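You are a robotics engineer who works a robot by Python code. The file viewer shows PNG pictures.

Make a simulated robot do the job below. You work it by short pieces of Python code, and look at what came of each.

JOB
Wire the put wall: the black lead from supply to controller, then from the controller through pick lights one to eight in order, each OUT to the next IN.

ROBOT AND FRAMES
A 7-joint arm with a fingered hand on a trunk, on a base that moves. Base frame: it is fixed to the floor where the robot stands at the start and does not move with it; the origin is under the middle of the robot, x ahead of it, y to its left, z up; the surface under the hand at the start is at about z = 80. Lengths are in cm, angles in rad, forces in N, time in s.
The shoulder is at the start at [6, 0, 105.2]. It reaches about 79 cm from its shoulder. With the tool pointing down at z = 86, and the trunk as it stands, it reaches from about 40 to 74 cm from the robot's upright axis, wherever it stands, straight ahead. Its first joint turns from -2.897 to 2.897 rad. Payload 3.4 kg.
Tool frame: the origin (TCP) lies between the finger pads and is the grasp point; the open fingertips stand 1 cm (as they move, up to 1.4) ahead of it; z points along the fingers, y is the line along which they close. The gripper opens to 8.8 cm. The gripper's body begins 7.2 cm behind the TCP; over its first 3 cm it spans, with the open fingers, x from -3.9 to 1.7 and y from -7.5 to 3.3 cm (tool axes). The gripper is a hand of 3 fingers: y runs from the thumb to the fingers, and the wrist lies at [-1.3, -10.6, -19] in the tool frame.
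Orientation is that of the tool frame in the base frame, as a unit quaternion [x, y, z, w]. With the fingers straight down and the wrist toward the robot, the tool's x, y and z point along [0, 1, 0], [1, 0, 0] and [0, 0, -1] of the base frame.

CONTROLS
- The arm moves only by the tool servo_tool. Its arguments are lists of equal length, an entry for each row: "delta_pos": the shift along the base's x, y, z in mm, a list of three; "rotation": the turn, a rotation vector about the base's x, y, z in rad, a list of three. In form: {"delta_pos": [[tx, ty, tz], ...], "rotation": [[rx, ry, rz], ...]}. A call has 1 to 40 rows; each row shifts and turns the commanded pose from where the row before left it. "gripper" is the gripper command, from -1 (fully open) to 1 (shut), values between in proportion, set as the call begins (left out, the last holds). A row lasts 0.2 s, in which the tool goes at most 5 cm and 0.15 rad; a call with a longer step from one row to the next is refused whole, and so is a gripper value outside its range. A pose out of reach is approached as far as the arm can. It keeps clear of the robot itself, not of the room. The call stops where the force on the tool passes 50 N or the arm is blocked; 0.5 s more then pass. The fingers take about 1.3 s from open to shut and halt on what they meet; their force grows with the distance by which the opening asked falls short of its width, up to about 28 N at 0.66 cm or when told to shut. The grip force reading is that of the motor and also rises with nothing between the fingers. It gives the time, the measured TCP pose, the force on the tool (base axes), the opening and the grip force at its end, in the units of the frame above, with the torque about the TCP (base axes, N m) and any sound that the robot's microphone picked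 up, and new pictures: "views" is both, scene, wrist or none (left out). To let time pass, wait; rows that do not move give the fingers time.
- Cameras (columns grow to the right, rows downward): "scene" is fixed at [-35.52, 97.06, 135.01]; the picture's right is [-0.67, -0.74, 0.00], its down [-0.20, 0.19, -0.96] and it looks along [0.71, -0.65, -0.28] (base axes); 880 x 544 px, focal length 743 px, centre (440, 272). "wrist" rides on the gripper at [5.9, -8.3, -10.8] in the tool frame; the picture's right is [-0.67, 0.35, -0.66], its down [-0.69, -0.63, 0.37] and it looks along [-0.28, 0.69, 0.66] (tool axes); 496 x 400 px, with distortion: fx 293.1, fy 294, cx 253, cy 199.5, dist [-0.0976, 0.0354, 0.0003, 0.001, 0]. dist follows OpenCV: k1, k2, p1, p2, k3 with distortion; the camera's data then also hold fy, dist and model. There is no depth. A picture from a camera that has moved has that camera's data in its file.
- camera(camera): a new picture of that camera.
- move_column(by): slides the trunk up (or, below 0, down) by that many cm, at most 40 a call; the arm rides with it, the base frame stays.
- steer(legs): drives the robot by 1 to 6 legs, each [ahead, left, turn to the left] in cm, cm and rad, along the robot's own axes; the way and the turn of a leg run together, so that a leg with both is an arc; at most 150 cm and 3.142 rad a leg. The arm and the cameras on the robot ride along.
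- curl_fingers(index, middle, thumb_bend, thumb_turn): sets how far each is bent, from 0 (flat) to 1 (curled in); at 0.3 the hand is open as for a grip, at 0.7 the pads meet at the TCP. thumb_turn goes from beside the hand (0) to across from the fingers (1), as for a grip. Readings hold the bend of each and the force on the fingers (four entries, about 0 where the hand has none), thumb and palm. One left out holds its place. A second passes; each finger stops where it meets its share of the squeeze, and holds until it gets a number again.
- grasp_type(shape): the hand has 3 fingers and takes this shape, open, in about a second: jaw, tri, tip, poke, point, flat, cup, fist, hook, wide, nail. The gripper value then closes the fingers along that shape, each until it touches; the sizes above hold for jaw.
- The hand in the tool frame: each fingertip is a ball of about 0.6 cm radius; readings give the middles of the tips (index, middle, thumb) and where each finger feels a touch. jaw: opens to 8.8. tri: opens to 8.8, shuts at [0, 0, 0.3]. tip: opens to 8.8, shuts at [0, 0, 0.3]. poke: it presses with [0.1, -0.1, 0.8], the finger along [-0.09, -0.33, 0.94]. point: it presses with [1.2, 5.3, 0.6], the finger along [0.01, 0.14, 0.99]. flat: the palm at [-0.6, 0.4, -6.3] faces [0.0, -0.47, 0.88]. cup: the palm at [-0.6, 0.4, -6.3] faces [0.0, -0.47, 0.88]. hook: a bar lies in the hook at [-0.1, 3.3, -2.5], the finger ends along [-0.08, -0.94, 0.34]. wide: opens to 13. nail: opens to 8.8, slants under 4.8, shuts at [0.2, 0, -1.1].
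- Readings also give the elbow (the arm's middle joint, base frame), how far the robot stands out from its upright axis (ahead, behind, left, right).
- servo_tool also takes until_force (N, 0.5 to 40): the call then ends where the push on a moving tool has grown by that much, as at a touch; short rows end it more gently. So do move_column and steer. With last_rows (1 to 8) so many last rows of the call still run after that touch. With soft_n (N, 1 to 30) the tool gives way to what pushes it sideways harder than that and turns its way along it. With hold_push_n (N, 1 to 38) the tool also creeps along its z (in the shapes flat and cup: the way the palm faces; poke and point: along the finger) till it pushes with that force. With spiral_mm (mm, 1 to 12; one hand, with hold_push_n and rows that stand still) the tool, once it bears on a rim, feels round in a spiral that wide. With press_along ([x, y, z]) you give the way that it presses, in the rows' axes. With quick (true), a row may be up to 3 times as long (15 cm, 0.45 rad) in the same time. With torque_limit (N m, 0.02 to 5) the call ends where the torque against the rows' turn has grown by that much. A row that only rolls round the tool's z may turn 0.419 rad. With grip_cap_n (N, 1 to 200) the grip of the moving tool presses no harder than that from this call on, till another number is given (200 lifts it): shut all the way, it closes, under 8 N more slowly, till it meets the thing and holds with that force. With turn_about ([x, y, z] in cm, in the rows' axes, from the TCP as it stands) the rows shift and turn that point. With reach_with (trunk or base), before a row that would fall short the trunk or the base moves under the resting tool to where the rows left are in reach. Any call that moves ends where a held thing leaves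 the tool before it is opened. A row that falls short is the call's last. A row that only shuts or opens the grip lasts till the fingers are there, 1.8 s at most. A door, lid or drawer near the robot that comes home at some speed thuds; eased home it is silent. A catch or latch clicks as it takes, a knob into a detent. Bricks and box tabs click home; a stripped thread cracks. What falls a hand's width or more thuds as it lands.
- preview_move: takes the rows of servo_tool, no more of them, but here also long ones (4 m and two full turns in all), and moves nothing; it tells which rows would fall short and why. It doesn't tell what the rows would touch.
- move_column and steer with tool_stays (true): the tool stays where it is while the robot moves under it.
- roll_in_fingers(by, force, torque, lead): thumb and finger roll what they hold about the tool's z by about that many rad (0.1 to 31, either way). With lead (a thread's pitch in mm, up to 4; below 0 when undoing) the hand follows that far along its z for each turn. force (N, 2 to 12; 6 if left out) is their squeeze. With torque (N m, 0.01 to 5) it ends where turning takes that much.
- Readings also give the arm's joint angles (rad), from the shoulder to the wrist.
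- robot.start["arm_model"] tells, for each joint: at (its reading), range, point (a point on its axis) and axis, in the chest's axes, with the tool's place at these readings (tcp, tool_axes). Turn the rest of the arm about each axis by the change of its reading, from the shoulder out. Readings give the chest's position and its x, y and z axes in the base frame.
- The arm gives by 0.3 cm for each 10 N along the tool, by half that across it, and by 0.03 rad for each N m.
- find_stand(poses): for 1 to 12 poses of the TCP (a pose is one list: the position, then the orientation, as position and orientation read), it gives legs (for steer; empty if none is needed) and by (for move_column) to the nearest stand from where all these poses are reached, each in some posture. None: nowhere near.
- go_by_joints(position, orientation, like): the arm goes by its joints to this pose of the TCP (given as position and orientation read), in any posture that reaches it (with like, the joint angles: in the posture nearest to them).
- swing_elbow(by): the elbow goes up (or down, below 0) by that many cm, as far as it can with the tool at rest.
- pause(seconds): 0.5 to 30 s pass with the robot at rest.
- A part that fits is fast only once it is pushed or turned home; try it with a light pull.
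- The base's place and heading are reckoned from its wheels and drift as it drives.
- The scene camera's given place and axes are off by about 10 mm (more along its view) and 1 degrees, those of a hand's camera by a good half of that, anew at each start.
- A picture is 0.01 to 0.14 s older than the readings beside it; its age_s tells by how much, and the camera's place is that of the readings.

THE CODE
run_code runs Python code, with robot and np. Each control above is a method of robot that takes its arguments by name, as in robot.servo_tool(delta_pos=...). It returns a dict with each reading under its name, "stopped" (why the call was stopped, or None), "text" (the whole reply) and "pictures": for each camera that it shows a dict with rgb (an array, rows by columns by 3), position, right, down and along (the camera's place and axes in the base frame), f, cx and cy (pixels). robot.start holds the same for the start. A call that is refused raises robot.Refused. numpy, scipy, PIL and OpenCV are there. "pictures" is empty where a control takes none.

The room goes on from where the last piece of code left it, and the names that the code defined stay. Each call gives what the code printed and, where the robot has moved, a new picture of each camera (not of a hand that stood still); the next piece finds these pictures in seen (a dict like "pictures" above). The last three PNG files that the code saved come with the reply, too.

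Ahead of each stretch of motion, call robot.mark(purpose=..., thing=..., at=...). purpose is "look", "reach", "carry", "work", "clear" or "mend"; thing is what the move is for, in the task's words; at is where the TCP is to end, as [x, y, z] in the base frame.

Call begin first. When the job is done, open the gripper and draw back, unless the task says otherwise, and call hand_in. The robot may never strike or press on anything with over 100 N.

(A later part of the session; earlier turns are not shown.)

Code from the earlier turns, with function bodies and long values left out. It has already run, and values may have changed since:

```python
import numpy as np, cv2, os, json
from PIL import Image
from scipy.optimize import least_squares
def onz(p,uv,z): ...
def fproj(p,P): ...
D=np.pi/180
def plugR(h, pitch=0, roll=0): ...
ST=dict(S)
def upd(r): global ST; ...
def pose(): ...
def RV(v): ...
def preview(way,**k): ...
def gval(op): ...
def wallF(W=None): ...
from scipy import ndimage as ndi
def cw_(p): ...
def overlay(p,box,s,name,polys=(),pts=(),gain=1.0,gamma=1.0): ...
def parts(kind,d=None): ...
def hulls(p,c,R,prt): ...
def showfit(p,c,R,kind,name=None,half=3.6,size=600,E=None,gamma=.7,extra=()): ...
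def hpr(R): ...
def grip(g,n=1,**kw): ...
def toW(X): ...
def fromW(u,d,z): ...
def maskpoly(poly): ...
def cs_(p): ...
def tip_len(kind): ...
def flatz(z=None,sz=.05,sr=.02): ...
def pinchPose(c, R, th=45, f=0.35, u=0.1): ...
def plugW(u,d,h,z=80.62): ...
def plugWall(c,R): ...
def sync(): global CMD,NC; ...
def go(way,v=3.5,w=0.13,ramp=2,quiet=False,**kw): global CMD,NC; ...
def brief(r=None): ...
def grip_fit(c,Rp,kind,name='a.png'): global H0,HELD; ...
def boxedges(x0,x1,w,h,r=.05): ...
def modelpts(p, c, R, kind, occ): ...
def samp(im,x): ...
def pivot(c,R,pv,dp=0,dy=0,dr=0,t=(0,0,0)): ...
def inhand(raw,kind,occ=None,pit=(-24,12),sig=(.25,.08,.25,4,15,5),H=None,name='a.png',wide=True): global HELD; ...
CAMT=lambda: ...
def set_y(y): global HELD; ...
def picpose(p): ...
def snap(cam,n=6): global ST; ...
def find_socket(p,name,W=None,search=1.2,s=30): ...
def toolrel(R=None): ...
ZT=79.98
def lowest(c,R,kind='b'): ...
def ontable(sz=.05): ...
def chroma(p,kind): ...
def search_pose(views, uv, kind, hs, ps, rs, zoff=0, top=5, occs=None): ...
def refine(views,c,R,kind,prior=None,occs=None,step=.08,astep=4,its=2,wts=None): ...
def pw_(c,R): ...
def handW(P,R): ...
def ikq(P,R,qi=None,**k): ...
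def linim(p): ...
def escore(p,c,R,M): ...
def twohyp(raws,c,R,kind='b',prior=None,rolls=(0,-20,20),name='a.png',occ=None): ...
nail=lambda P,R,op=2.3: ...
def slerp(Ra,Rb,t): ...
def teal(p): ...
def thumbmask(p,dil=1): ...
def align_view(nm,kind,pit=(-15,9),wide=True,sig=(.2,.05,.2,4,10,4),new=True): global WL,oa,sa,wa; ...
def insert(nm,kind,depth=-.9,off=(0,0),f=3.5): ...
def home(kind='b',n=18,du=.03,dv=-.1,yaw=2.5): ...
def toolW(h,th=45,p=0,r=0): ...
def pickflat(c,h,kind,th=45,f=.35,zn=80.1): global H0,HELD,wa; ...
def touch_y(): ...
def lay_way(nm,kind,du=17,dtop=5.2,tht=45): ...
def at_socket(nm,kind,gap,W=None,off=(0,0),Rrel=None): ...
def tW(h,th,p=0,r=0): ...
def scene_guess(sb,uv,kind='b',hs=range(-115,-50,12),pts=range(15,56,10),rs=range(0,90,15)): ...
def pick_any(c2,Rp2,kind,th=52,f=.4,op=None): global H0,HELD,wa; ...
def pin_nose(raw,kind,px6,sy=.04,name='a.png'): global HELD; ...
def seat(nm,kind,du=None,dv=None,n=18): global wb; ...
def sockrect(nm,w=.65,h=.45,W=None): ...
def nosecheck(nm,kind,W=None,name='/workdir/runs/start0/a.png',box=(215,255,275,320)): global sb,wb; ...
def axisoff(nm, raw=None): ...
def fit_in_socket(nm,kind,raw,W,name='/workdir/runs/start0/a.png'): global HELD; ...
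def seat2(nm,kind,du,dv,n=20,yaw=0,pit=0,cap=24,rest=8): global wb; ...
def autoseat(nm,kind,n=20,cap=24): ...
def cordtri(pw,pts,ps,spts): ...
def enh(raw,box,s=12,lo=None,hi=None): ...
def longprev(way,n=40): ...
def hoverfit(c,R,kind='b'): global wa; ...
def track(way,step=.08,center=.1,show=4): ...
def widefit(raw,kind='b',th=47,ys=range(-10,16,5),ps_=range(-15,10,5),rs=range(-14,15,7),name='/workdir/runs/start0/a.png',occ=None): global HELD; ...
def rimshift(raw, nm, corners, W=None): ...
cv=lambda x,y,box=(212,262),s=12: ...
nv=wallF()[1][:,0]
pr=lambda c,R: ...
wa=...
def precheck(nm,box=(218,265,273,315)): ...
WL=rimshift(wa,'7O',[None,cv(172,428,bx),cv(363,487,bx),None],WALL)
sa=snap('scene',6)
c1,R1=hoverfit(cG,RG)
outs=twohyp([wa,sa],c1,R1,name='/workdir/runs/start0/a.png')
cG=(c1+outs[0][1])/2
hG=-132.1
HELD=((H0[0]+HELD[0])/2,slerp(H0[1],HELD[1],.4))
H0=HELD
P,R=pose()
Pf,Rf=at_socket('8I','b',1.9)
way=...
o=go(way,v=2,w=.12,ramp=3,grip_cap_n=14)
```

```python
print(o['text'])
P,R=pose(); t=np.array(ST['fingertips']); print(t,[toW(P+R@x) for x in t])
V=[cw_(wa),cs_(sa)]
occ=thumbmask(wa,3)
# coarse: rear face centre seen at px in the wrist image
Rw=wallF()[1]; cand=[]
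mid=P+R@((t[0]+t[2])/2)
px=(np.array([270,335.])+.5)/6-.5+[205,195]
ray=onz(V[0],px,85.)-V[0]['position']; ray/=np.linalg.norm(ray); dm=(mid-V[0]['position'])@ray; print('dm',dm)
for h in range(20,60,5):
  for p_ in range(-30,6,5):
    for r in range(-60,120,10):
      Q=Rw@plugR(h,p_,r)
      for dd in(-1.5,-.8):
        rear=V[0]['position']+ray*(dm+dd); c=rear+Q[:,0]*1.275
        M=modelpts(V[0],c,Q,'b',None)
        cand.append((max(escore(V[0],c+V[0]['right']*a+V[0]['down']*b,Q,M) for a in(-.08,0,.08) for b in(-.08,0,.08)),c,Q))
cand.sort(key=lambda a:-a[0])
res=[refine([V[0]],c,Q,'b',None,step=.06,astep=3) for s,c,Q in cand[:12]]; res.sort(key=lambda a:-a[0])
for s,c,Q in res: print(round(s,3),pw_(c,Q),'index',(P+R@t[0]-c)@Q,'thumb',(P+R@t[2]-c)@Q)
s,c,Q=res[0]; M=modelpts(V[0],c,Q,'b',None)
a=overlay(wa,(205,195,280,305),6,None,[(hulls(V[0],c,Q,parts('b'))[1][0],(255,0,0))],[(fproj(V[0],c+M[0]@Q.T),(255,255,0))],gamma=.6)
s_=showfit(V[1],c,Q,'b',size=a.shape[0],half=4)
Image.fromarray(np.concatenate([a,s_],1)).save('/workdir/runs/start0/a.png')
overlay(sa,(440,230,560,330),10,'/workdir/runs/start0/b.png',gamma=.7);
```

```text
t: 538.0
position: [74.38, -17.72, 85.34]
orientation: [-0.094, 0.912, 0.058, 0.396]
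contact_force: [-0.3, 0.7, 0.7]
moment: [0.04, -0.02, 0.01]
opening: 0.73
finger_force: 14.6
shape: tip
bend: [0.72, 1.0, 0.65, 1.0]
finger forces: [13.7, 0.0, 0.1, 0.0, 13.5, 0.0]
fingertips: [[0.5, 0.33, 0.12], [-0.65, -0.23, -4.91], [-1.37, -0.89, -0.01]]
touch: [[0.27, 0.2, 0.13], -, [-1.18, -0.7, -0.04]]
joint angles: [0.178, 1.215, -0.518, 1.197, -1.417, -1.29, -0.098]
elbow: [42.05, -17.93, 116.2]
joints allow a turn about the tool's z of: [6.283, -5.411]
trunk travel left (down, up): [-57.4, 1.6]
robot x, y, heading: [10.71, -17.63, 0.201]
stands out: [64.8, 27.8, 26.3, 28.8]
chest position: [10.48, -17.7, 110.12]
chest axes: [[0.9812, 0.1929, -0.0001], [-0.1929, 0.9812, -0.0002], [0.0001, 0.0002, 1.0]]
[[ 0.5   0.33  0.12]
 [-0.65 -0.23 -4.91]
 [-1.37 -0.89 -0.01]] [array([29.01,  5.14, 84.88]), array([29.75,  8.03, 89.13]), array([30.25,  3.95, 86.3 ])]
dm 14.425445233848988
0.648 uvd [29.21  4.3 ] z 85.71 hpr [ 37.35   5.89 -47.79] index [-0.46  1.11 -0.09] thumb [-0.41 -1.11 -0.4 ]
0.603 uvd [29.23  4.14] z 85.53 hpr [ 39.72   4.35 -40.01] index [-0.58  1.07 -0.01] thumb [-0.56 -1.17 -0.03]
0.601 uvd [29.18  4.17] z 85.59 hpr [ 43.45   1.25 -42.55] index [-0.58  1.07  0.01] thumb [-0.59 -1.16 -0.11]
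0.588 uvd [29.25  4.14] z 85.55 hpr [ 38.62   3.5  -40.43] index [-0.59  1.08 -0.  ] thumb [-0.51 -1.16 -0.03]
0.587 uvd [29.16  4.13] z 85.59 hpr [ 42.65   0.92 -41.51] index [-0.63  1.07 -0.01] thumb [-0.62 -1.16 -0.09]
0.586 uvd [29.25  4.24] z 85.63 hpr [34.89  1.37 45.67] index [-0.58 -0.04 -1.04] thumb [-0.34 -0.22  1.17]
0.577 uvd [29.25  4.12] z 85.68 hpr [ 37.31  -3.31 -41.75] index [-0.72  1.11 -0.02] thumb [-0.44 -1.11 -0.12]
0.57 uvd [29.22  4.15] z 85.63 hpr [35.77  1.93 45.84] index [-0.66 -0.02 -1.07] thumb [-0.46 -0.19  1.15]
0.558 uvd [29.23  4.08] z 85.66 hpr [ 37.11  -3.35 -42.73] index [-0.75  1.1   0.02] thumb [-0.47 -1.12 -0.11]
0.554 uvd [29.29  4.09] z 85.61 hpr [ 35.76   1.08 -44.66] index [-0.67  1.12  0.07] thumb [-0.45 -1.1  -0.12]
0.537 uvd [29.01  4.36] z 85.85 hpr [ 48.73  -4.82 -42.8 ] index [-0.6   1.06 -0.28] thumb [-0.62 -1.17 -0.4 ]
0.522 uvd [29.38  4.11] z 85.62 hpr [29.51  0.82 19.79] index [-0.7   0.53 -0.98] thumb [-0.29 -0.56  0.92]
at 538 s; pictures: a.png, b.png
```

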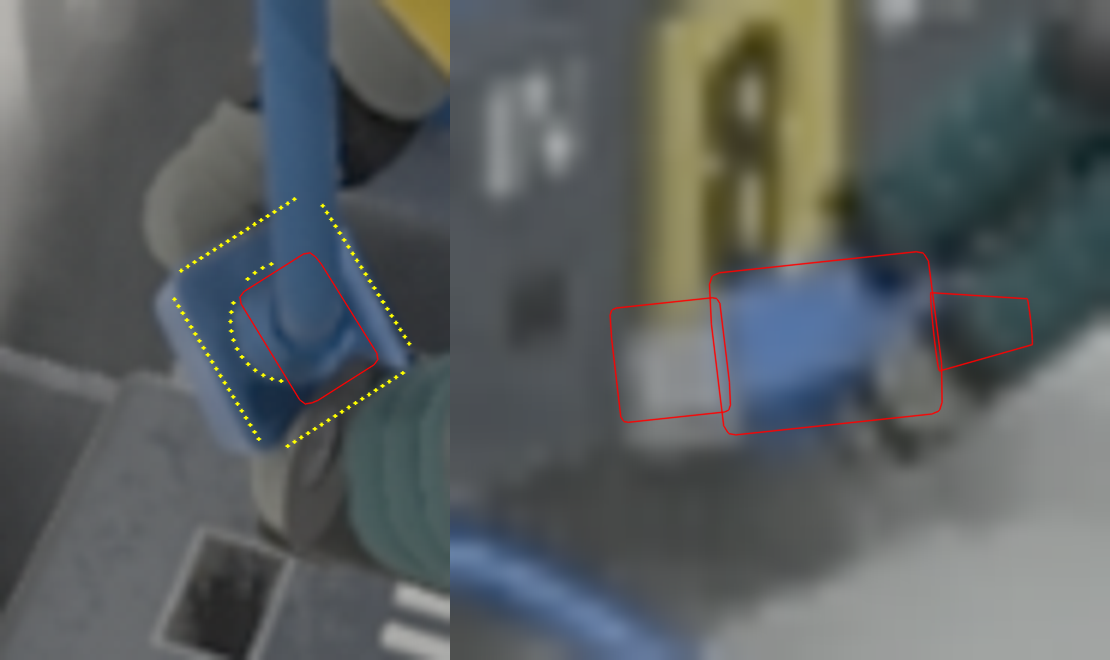

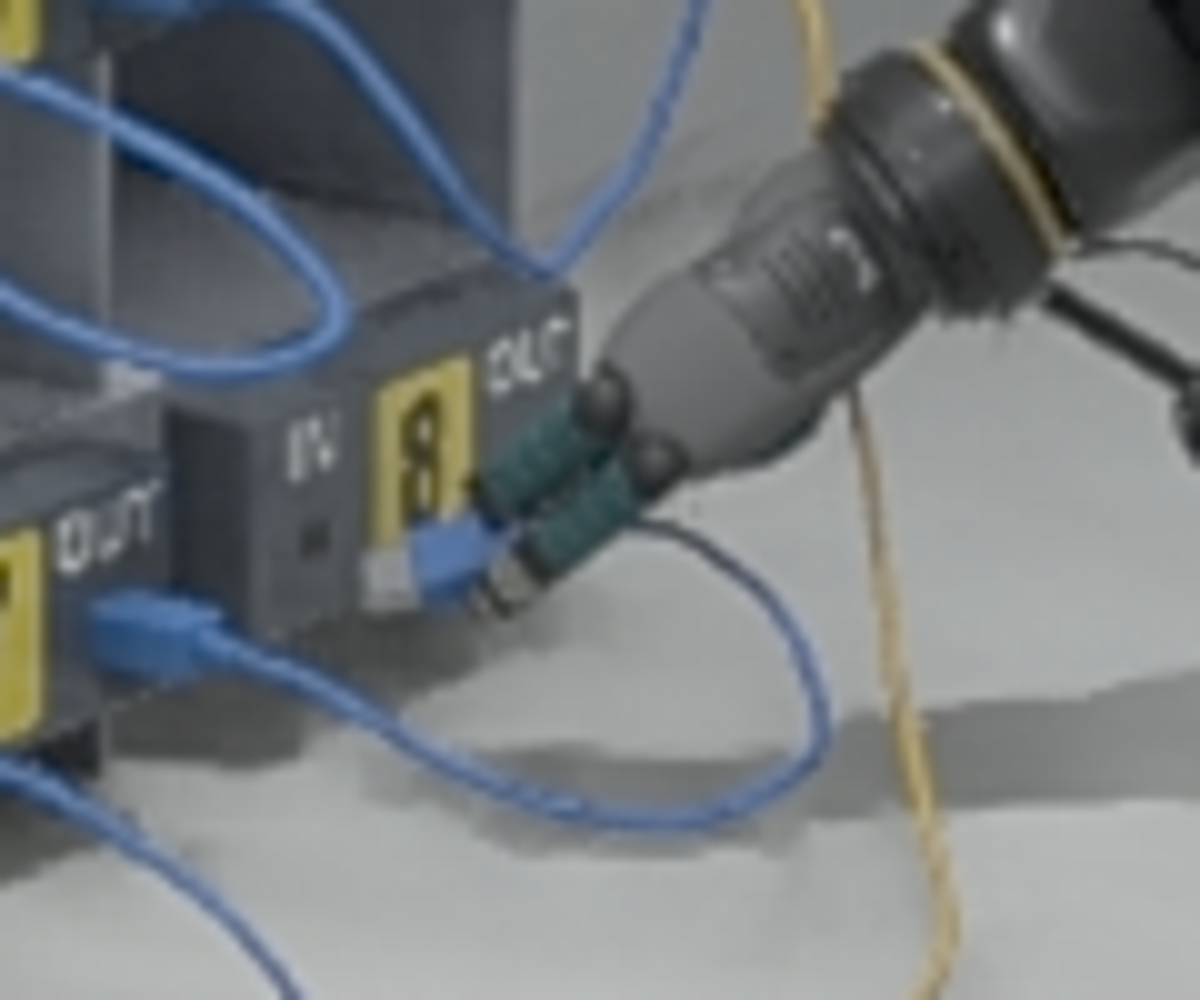

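```python
robot.mark(purpose='mend',thing='skewed pinch on the plug for 8 IN',at=P.round(1).tolist())
o=upd(robot.servo_tool(delta_pos=[[0,0,0]]*4,rotation=[[0,0,0]]*4,grip_cap_n=9)); brief(o); print(o['fingertips'],o['finger_force'],o['bend'])
```

```text
t 539.3 pos [74.37, -17.69, 85.32] F [0.0, -0.08, 0.14] open 0.91 ff [10.4, 0.0, 10.3] q [ 0.18  1.22 -0.52  1.2  -1.42 -1.29 -0.1 ] elb z 116.2   [[0.09, 0.23, 0.19], None, [-0.83, -1.08, 0.1]]
[[0.32, 0.52, 0.17], [-0.65, -0.23, -4.91], [-0.95, -1.44, 0.14]] 9.3 [0.71, 1.0, 0.63, 1.0]
at 539 s; pictures: scene, wrist
```

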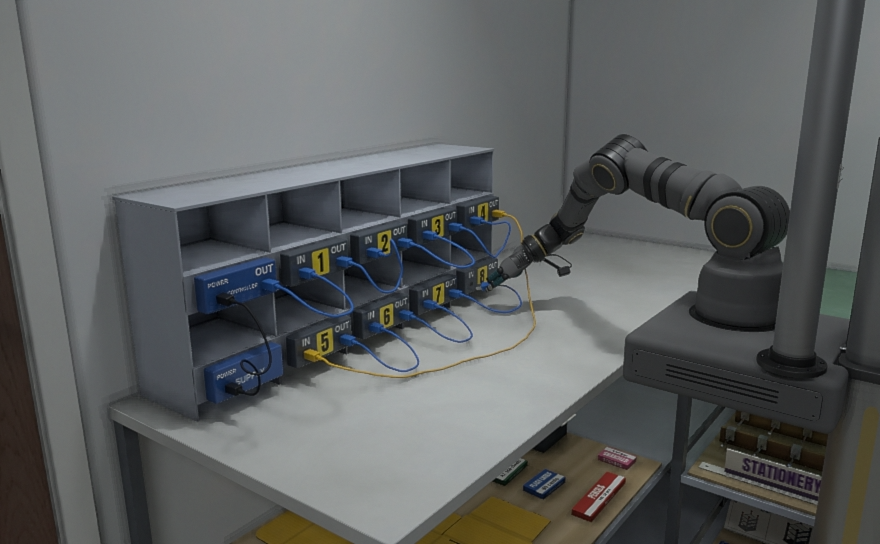

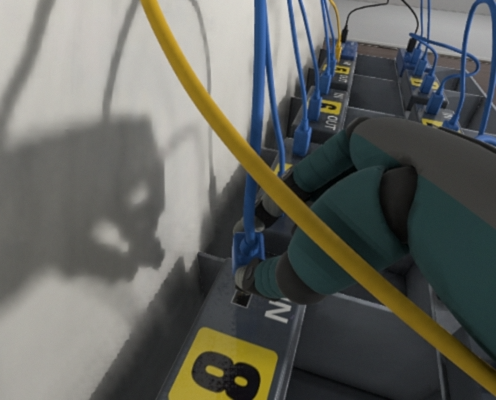

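```python
o=upd(robot.servo_tool(delta_pos=[[0,0,0]]*4,rotation=[[0,0,0]]*4,grip_cap_n=5.5)); brief(o); print(o['fingertips'],o['finger_force'],o['bend'])
```

```text
t 540.4 pos [74.37, -17.69, 85.32] F [-0.02, 0.1, -0.14] open 0.68 ff [6.2, 0.0, 6.3] q [ 0.18  1.22 -0.52  1.2  -1.42 -1.29 -0.1 ] elb z 116.2   [[0.02, 0.43, 0.26], None, [-0.71, -0.95, 0.24]]
[[0.09, 0.73, 0.29], [-0.65, -0.23, -4.91], [-0.77, -1.39, 0.28]] 5.2 [0.68, 1.0, 0.67, 1.0]
at 540 s; pictures: scene, wrist
```

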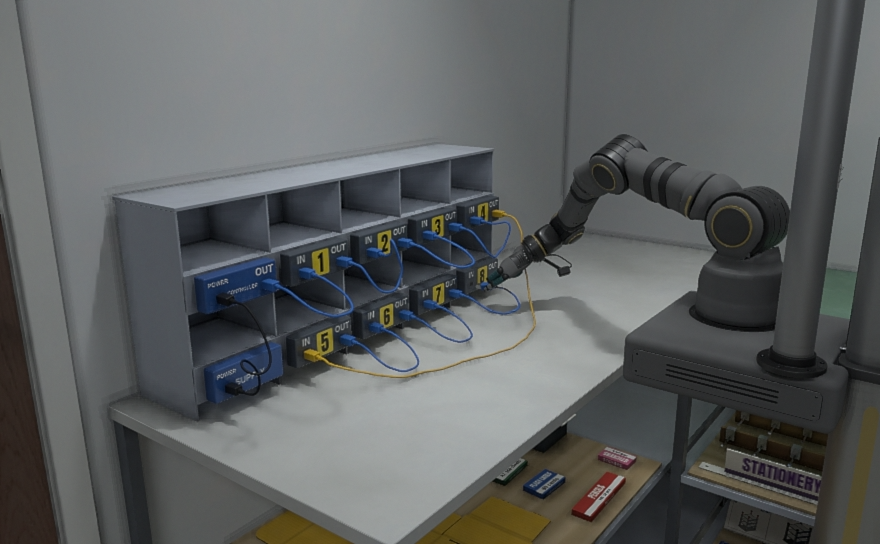

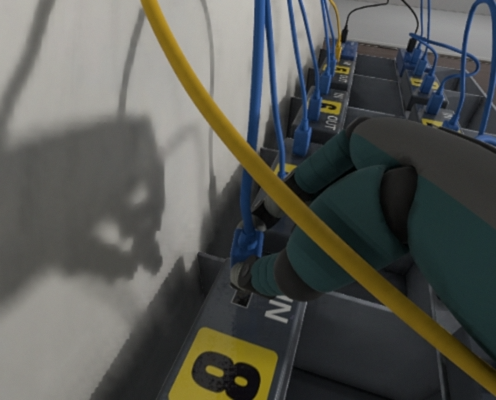

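```python
wa=snap('wrist',8); sa=snap('scene',8); P,R=pose(); t=np.array(ST['fingertips'])
a=overlay(wa,(205,195,290,315),8,None,gamma=.6); b=overlay(sa,(465,265,515,305),24,None,gamma=.7)
Image.fromarray(np.concatenate([a,b],1)[:,:1800]).save('/workdir/runs/start0/b.png')
```

```text
at 540 s; pictures: b.png
```

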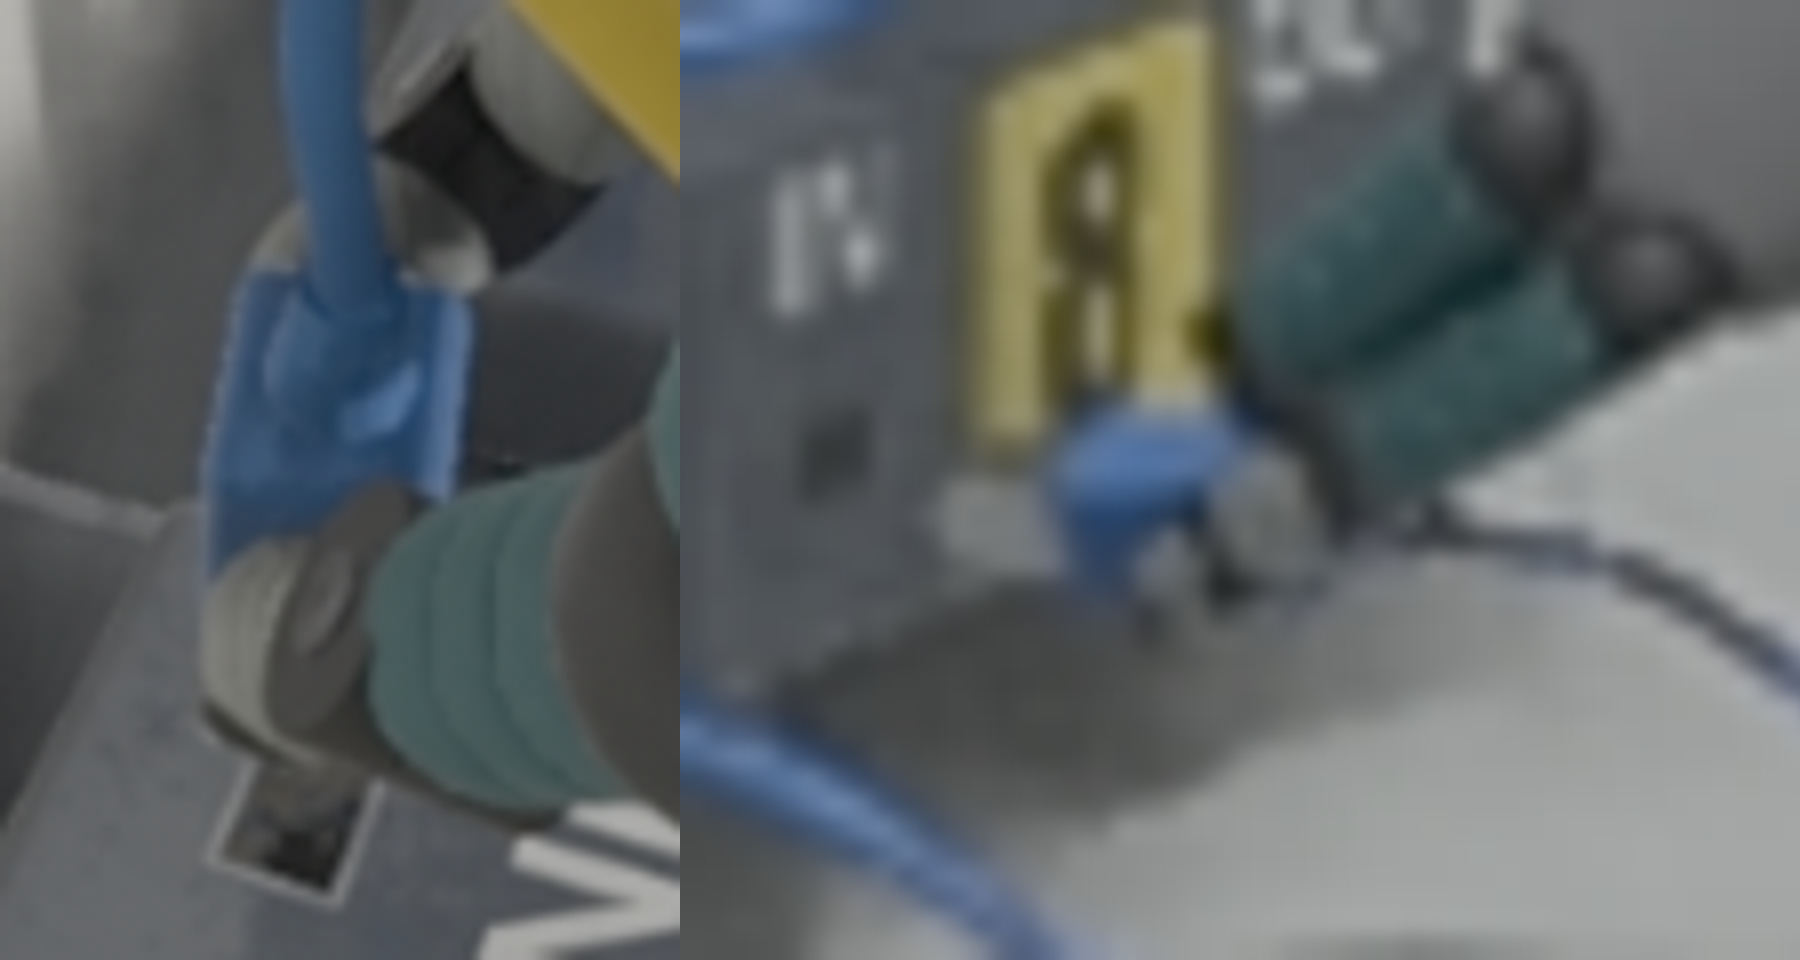

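```python
def c8(pts,o=(205,195),s=8): return (np.array(pts,float)+.5)/s-.5+o
TH2=c8([(380,480),(340,500),(310,540),(255,540),(215,580),(200,620),(200,710),(250,760),(380,780),(550,830),(680,800),(680,420),(580,468),(450,500),(420,495)])
CO2=c8([(275,0),(365,0),(400,300),(305,300)])
occ=ndi.binary_dilation(maskpoly(TH2)|maskpoly(CO2),iterations=1)
V=[cw_(wa),cs_(sa)]
def pinchfit(V,occ,name='/workdir/runs/start0/a.png',socc=None,wts=(1,.3)):
    P,R=pose(); t=np.array(ST['fingertips']); I_,T_=P+R@t[0],P+R@t[2]; mid=(I_+T_)/2; ax=(I_-T_)/np.linalg.norm(I_-T_); cand=[]
    x0=nv-ax*(nv@ax); x0/=np.linalg.norm(x0); Q0=np.c_[x0,ax,np.cross(x0,ax)]; print('pinch frame',hpr(wallF()[1].T@Q0),toW(mid))
    for dp in range(-20,21,5):
      for dy in(-5,0,5):
        for dr in(-6,0,6):
          Q=Q0@plugR(dy,dp,dr)
          for f in(.1,.4,.7,1.):
            for uu in(-.25,0,.25):
              c=mid+Q[:,0]*f-Q[:,2]*uu; M=modelpts(V[0],c,Q,'b',occ)
              cand.append((max(escore(V[0],c+V[0]['right']*a+V[0]['down']*b,Q,M) for a in(-.08,0,.08) for b in(-.08,0,.08)),c,Q))
    cand.sort(key=lambda a:-a[0])
    pr=lambda c,R:np.r_[((mid-c)@R[:,1])/.08,np.cross(ax,R[:,1])/(5*D)]
    out=[refine(V,c,Q,'b',pr,occs=[occ,socc],step=.06,astep=3,wts=list(wts)) for s,c,Q in cand[:12]]; out.sort(key=lambda a:-a[0])
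    for s,c,Q in out[:6]: print(round(s,3),pw_(c,Q),'index',(I_-c)@Q,'thumb',(T_-c)@Q,'tip',toW(c+Q[:,0]*tip_len('b')))
    s,c,Q=out[0]; M=modelpts(V[0],c,Q,'b',occ)
    a=overlay(wa,(205,195,290,315),6,None,[(hulls(V[0],c,Q,parts('b'))[1][0],(255,0,0))],[(fproj(V[0],c+M[0]@Q.T),(255,255,0))],gamma=.6)
    s_=showfit(V[1],c,Q,'b',size=a.shape[0],half=4)
    Image.fromarray(np.concatenate([a,s_],1)).save(name); return out
SO=np.zeros((544,880),np.uint8); cv2.fillPoly(SO,[np.round(c8([(1140,560),(1190,500),(1220,440),(1240,380),(1400,300),(1600,400),(1500,620),(1130,660)],(465-680/24,265),24)).astype(np.int32)],1); SO=SO>0
out=pinchfit(V,occ,socc=SO)
```

```text
pinch frame [ 15.07   3.97 -14.44] [29.65  4.44 85.35]
0.733 uvd [29.57  4.26] z 85.43 hpr [ 18.92   3.06 -10.17] index [-0.12  1.13 -0.17] thumb [-0.26 -1.14 -0.01] tip [28.77  1.94 85.3 ]
0.731 uvd [29.57  4.5 ] z 85.44 hpr [15.99  3.94 -9.72] index [ 0.06  1.06 -0.19] thumb [ 0.03 -1.22 -0.01] tip [28.89  2.15 85.27]
0.721 uvd [29.48  4.07] z 85.36 hpr [ 14.41  10.3  -13.84] index [-0.37  1.09 -0.11] thumb [-0.41 -1.2  -0.08] tip [28.88  1.73 84.92]
0.719 uvd [29.57  4.2 ] z 85.45 hpr [ 15.81   5.65 -10.85] index [-0.21  1.16 -0.2 ] thumb [-0.26 -1.13 -0.06] tip [28.91  1.85 85.21]
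0.717 uvd [29.49  4.08] z 85.36 hpr [ 14.01  10.23 -13.67] index [-0.37  1.09 -0.11] thumb [-0.39 -1.19 -0.07] tip [28.9   1.73 84.92]
0.716 uvd [29.58  4.29] z 85.39 hpr [ 19.57   8.44 -14.58] index [-0.04  1.14 -0.05] thumb [-0.26 -1.14 -0.08] tip [28.76  2.   85.03]
at 540 s; pictures: a.png
```

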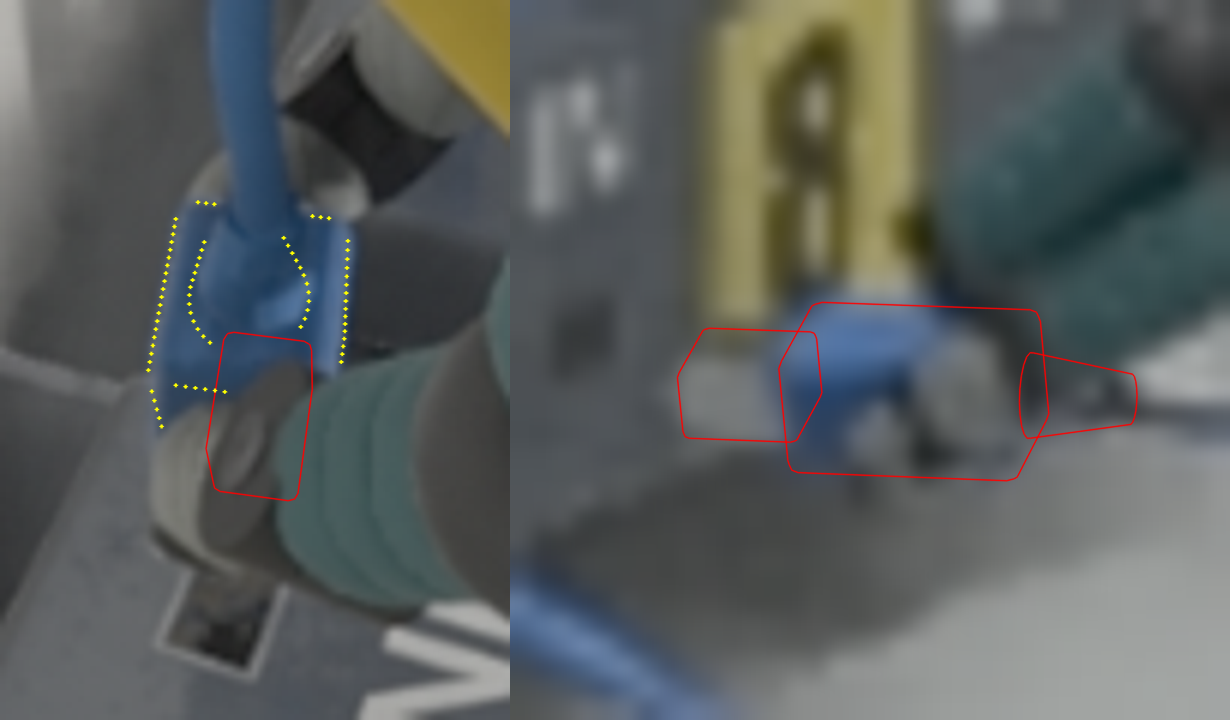

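```python
wa=snap('wrist',16); sa=snap('scene',16); P,R=pose()
box=(224,220,274,275)
a=overlay(wa,box,16,None,gamma=.6)
f=wa['f32'][box[1]:box[3],box[0]:box[2]]; bl=cv2.resize(f[...,2],None,fx=16,fy=16,interpolation=cv2.INTER_CUBIC); bl=np.clip((bl-30)/(110-30)*255,0,255).astype(np.uint8)
Image.fromarray(np.concatenate([a,np.stack([bl]*3,-1)],1)).save('/workdir/runs/start0/a.png')
box2=(466,274,502,296)
a=overlay(sa,box2,36,None,gamma=.8,gain=1.3); Image.fromarray(a).save('/workdir/runs/start0/b.png')
print(fproj(cs_(sa),sockrect('8I',.69,.5,WL)))
```

```text
[[469.17 286.46]
 [472.59 284.99]
 [472.62 280.84]
 [469.19 282.28]]
at 540 s; pictures: a.png, b.png
```

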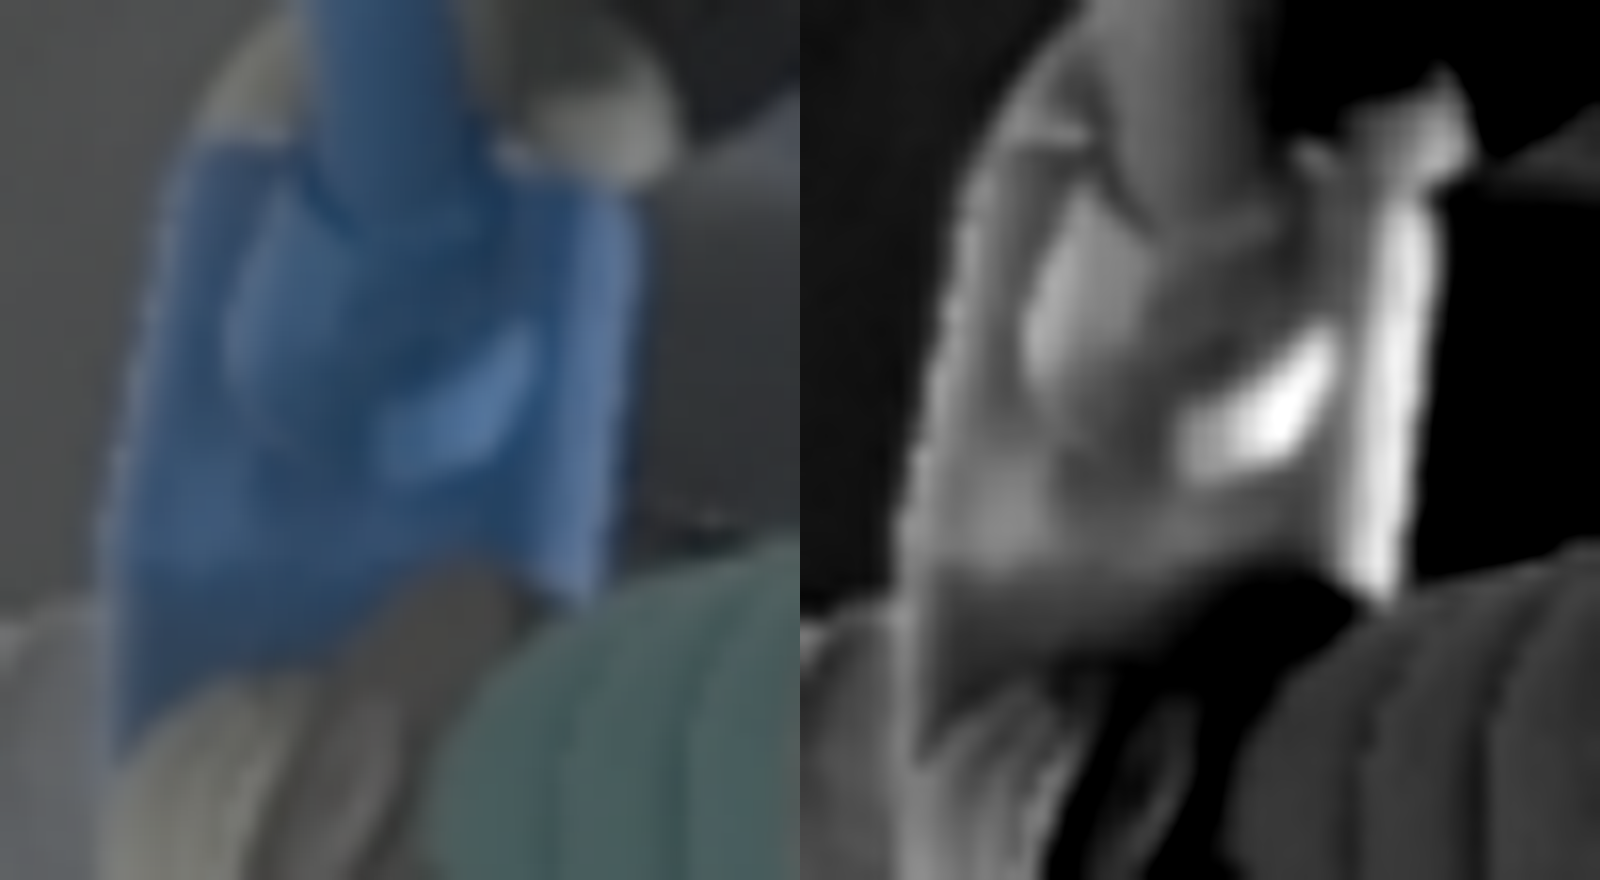

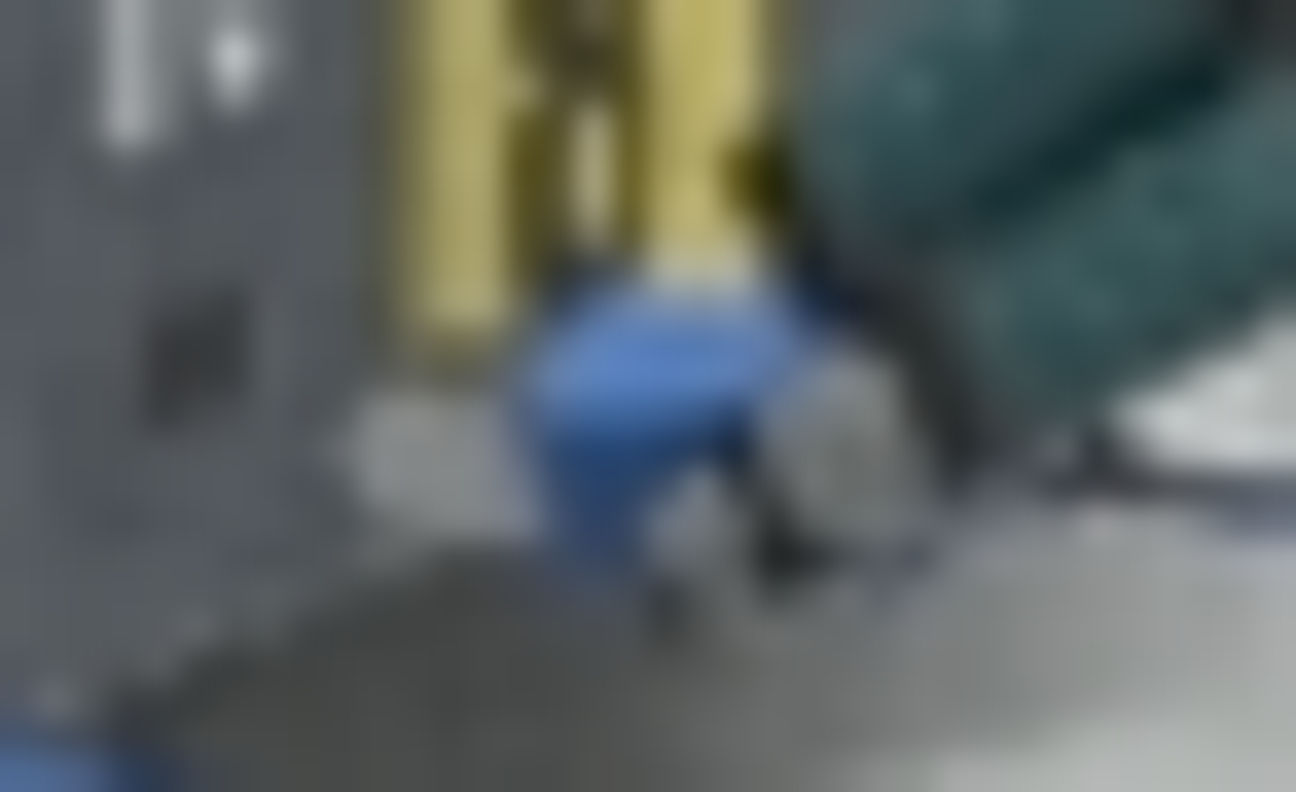

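```python
def sdist(poly,pts):
    poly=np.asarray(poly,float); a=poly; b=np.roll(poly,-1,0); e=b-a; n=np.c_[e[:,1],-e[:,0]]; n/=np.linalg.norm(n,axis=1)[:,None]+1e-12
    if ((a-poly.mean(0))*n).sum()<0: n=-n
    return np.array([((q-a)*n).sum(1).max() for q in pts])
def manfit(V,c0,Q0,body,bbase,btip,snose,sbody,soff=(0,0),wnose=None,ax_s=5):
    P,R=pose(); t=np.array(ST['fingertips']); I_,T_=P+R@t[0],P+R@t[2]; mid=(I_+T_)/2; ax=(I_-T_)/np.linalg.norm(I_-T_); pa=parts('b')
    def f(x):
        c,Q=c0+x[:3],Q0@RV(x[3:6]); H=hulls(V[0],c,Q,pa); S=hulls(V[1],c+x[6:9],Q,pa)
        r=[sdist(H[0][0],body)/.3]
        if bbase is not None: r.append((fproj(V[0],c-Q[:,0]*1.275)-bbase)/.45)
        if btip is not None: r.append((fproj(V[0],c-Q[:,0]*2.375)-btip)/.45)
        if wnose is not None: r.append(sdist(H[1][0],wnose)/.3)
        if snose is not None: r.append(sdist(S[1][0],snose-soff)/.35)
        if sbody is not None: r.append(sdist(S[0][0],sbody-soff)/.45)
        r+=[x[6:9]/.06,[((mid-c)@Q[:,1])/.07],np.cross(ax,Q[:,1])/(ax_s*D)]
        return np.concatenate(r)
    so=least_squares(f,np.zeros(9),diff_step=None,x_scale=.05); x=so.x; c,Q=c0+x[:3],Q0@RV(x[3:6]); C=np.linalg.inv(so.jac.T@so.jac)
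    J=np.c_[np.eye(3),np.stack([Q@np.cross(e,[tip_len('b'),0,0]) for e in np.eye(3)],1),np.zeros((3,3))]; Rw=wallF()[1]; Ct=Rw.T@J@C@J.T@Rw
    print(pw_(c,Q),'tip',toW(c+Q[:,0]*tip_len('b')),'sd tip d,u,z',np.sqrt(np.diag(Ct)),'sd rph',np.sqrt(np.diag(C))[3:6]/D,'index',(I_-c)@Q,'thumb',(T_-c)@Q); print(so.fun.round(1)); return c,Q
V=[cw_(wa),cs_(sa)]
w16=lambda p:c8(p,(224,220),16); s36=lambda p:c8(p,(466,274),36)
cm,Qm=manfit(V,*out[0][1:],w16([(165,200),(135,350),(103,520),(100,620),(106,750),(645,240),(630,400),(612,570),(220,143),(285,147),(530,178),(590,186)]),w16([(382,330)])[0],w16([(400,155)])[0],s36([(390,392),(480,392),(345,440),(370,505),(450,540)]),s36([(640,280),(740,275),(510,400),(580,590)]),soff=np.array([.08,-.18]))
H=hulls(V[0],cm,Qm,parts('b'))
a=overlay(wa,(205,195,290,315),6,None,[(h[0],(255,0,0)) for h in H],gamma=.6); s_=showfit(V[1],cm,Qm,'b',size=a.shape[0],half=4)
Image.fromarray(np.concatenate([a,s_],1)).save('/workdir/runs/start0/a.png')
```

```text
uvd [29.63  4.15] z 85.43 hpr [ 8.5   2.68 -8.07] tip [29.26  1.73 85.32] sd tip d,u,z [0.05 0.06 0.02] sd rph [0.57 0.36 0.8 ] index [-0.41  1.16 -0.23] thumb [-0.15 -1.1   0.04]
[ 4.1  2.2 -0.3  0.1  0.5  0.6  1.5  1.9 -1.9 -2.8 -0.4  0.1 -0.8  4.6 -2.2 -0.5 -1.1 -4.1  1.1 -0.3  1.3  1.5  2.4  0.2  0.1 -0.3  0.8 -2.4  0.4  1.3  0.3
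 -1.4]
at 540 s; pictures: a.png
```

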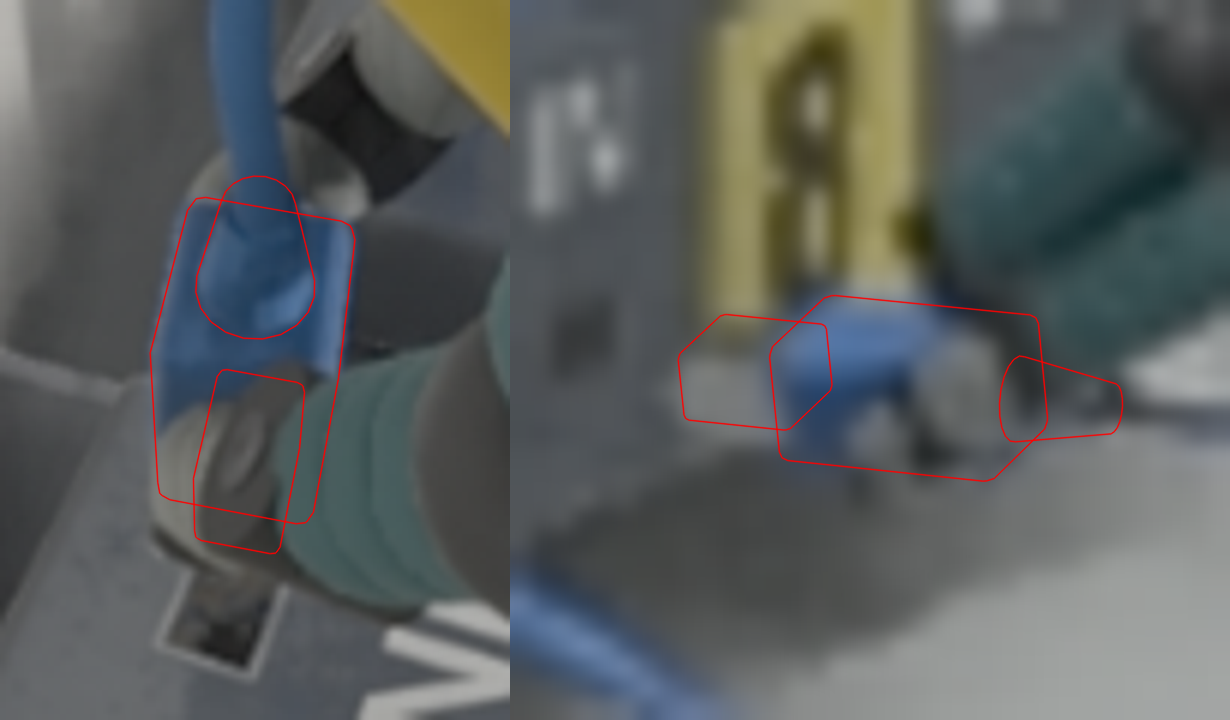

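```python
P,R=pose(); Rd=tW(-8,47.5); Pd=fromW(29.8,7.3,81.0); Pd[2]+=80.25-nail(Pd,Rd); print(toW(Pd)); handW(Pd,Rd)
robot.mark(purpose='mend',thing='plug for 8 IN, set down to grip it square',at=Pd.round(1).tolist())
sync(); o=go([(Pd,Rd)],v=1.3,ramp=2,until_force=3)
o=grip(gval(2.6)); print(o['fingertips'])
wa=snap('wrist',6); sa=snap('scene',6)
a=overlay(wa,(185,195,290,315),6,None,gamma=.6); b=overlay(sa,(470,275,530,335),12,None,gamma=.7)
Image.fromarray(np.concatenate([a,b],1)).save('/workdir/runs/start0/b.png')
```

```text
[29.8   7.3  81.16]
{'index': [27.6, 6.8, 81.0], 'thumb': [32.1, 7.4, 81.0], 'knuckle': [26.2, 11.3, 85.2], 'palm': [31.1, 12.8, 87.3], 'flange': [34.9, 17.1, 91.2], 'wrist': [38.5, 21.8, 95.0], 'cam': [37.6, 20.8, 84.7], 'thumbbase': [33.9, 10.9, 83.9]}
t 542.9 pos [72.08, -18.7, 81.23] F [0.3, -0.3, 0.2] open 0.8 ff [6.2, 0.1, 6.2] q [ 0.13  1.19 -0.5   1.43 -1.24 -1.17 -0.28] elb z 116.82   [[-0.01, 0.52, 0.34], None, [-0.66, -0.99, 0.32]]
   err [-0.   -0.24  0.07] [-0.03 -0.19  0.2 ]
t 544.7 pos [72.09, -18.69, 81.24] F [-0.08, -0.04, -0.34] open 2.55 ff [0.0, 0.1, 0.1] q [ 0.13  1.19 -0.5   1.43 -1.24 -1.17 -0.28] elb z 117.12   
[[-0.03, 1.9, 0.32], [-0.69, -0.37, -4.15], [0.01, -1.99, 0.29]]
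at 545 s; pictures: scene, wrist, b.png
```

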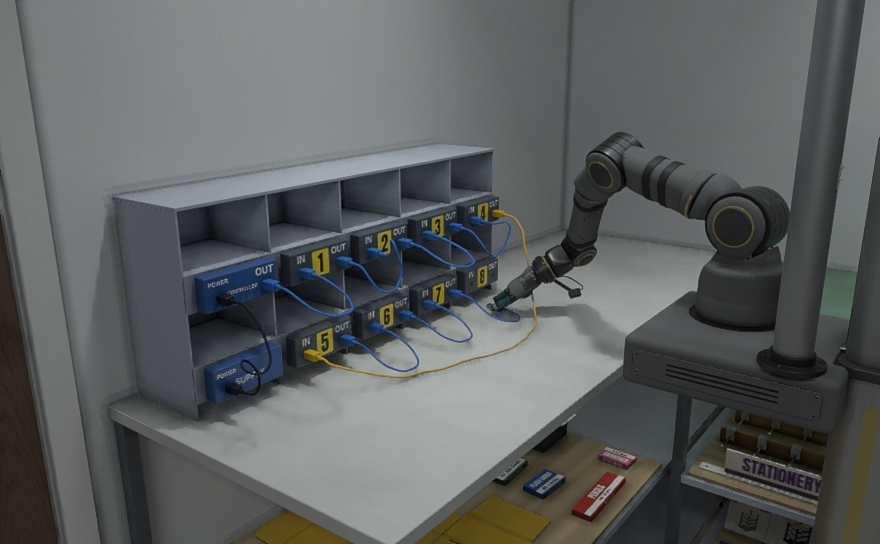

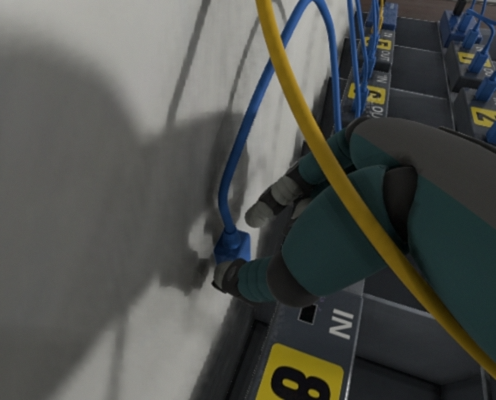

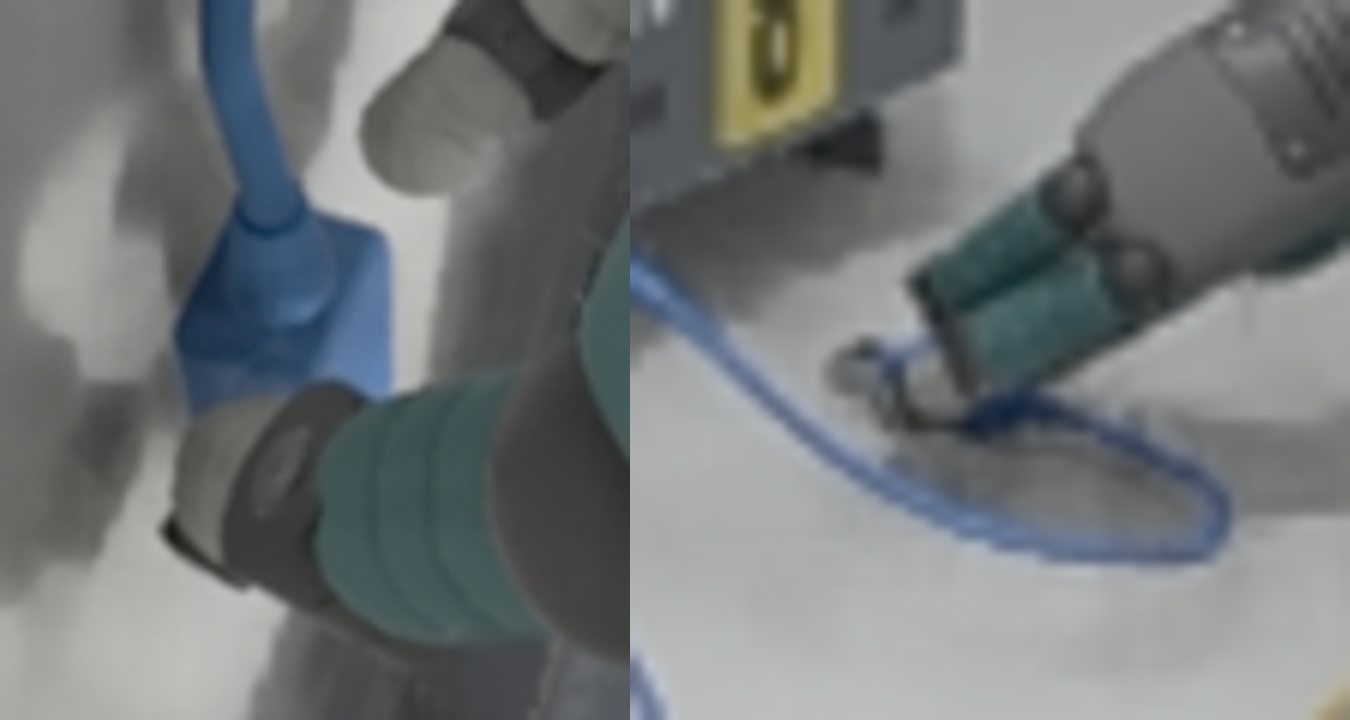

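```python
P,R=pose(); V=[cw_(wa),cs_(sa)]
occ=ndi.binary_dilation(maskpoly(c8([(320,380),(285,398),(230,398),(195,418),(175,460),(165,525),(200,575),(300,610),(420,650),(630,660),(630,340),(500,372),(390,398),(360,398)],(185,195),6))|maskpoly(c8([(200,0),(255,0),(300,200),(240,215)],(185,195),6)),iterations=1)
cand=[]
for h in range(-25,16,4):
  for p_ in(0,5,10):
    Q=wallF()[1]@plugR(h,p_,0)
    for du in np.arange(-.8,.9,.15):
      for dd in np.arange(-1.5,1.,.2):
        c=fromW(toW(P)[0]+du,toW(P)[1]+dd,0); c[2]=ZT-lowest(np.zeros(3),Q)
        if np.linalg.norm(fproj(V[0],c-Q[:,0]*1.275)-c8([(280,278)],(185,195),6)[0])>4: continue
        M=modelpts(V[0],c,Q,'b',occ); cand.append((escore(V[0],c,Q,M),c,Q))
cand.sort(key=lambda a:-a[0]); print(len(cand))
for nm_,pr in(('flat',flatz(z=80.64)),('rest',lambda c,R:np.r_[(lowest(c,R)-79.96)/.06,R[2,:2]/.15])):
    res=[refine([V[0]],c,Q,'b',pr,occs=[occ],step=.06,astep=3) for s,c,Q in cand[:8]]; res.sort(key=lambda a:-a[0])
    for s,c,Q in res[:4]: print(nm_,round(s,3),pw_(c,Q),'tcp in plug',(P-c)@Q)
    if nm_=='flat': rf=res[0]
    else: rr=res[0]
ims=[]
for s,c,Q in(rf,rr):
    M=modelpts(V[0],c,Q,'b',occ); ims.append(overlay(wa,(205,215,265,290),9,None,[(hulls(V[0],c,Q,parts('b'))[1][0],(255,0,0))],[(fproj(V[0],c+M[0]@Q.T),(255,255,0))],gamma=.6))
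ims.append(showfit(V[1],rf[1],rf[2],'b',size=ims[0].shape[0],half=4))
Image.fromarray(np.concatenate(ims,1)).save('/workdir/runs/start0/a.png')
```

```text
145
flat 0.751 uvd [30.34  6.4 ] z 80.57 hpr [-0.43 -0.6  -0.61] tcp in plug [-0.93  0.42  0.58]
flat 0.749 uvd [30.31  6.33] z 80.56 hpr [-0.89 -0.91 -0.71] tcp in plug [-1.    0.38  0.6 ]
flat 0.745 uvd [30.32  6.35] z 80.56 hpr [-0.55 -0.65 -0.45] tcp in plug [-0.98  0.4   0.6 ]
flat 0.744 uvd [30.32  6.37] z 80.56 hpr [-0.53 -0.7  -0.42] tcp in plug [-0.96  0.4   0.59]
rest 0.751 uvd [30.48  6.51] z 80.64 hpr [-3.81 -2.37 -4.66] tcp in plug [-0.84  0.47  0.57]
rest 0.748 uvd [30.4   6.43] z 80.60 hpr [-2.02 -1.32 -2.73] tcp in plug [-0.91  0.43  0.59]
rest 0.747 uvd [30.52  6.56] z 80.67 hpr [-4.36 -2.66 -5.09] tcp in plug [-0.8   0.5   0.56]
rest 0.746 uvd [30.51  6.55] z 80.66 hpr [-4.18 -2.6  -4.39] tcp in plug [-0.8   0.5   0.56]
at 545 s; pictures: a.png
```

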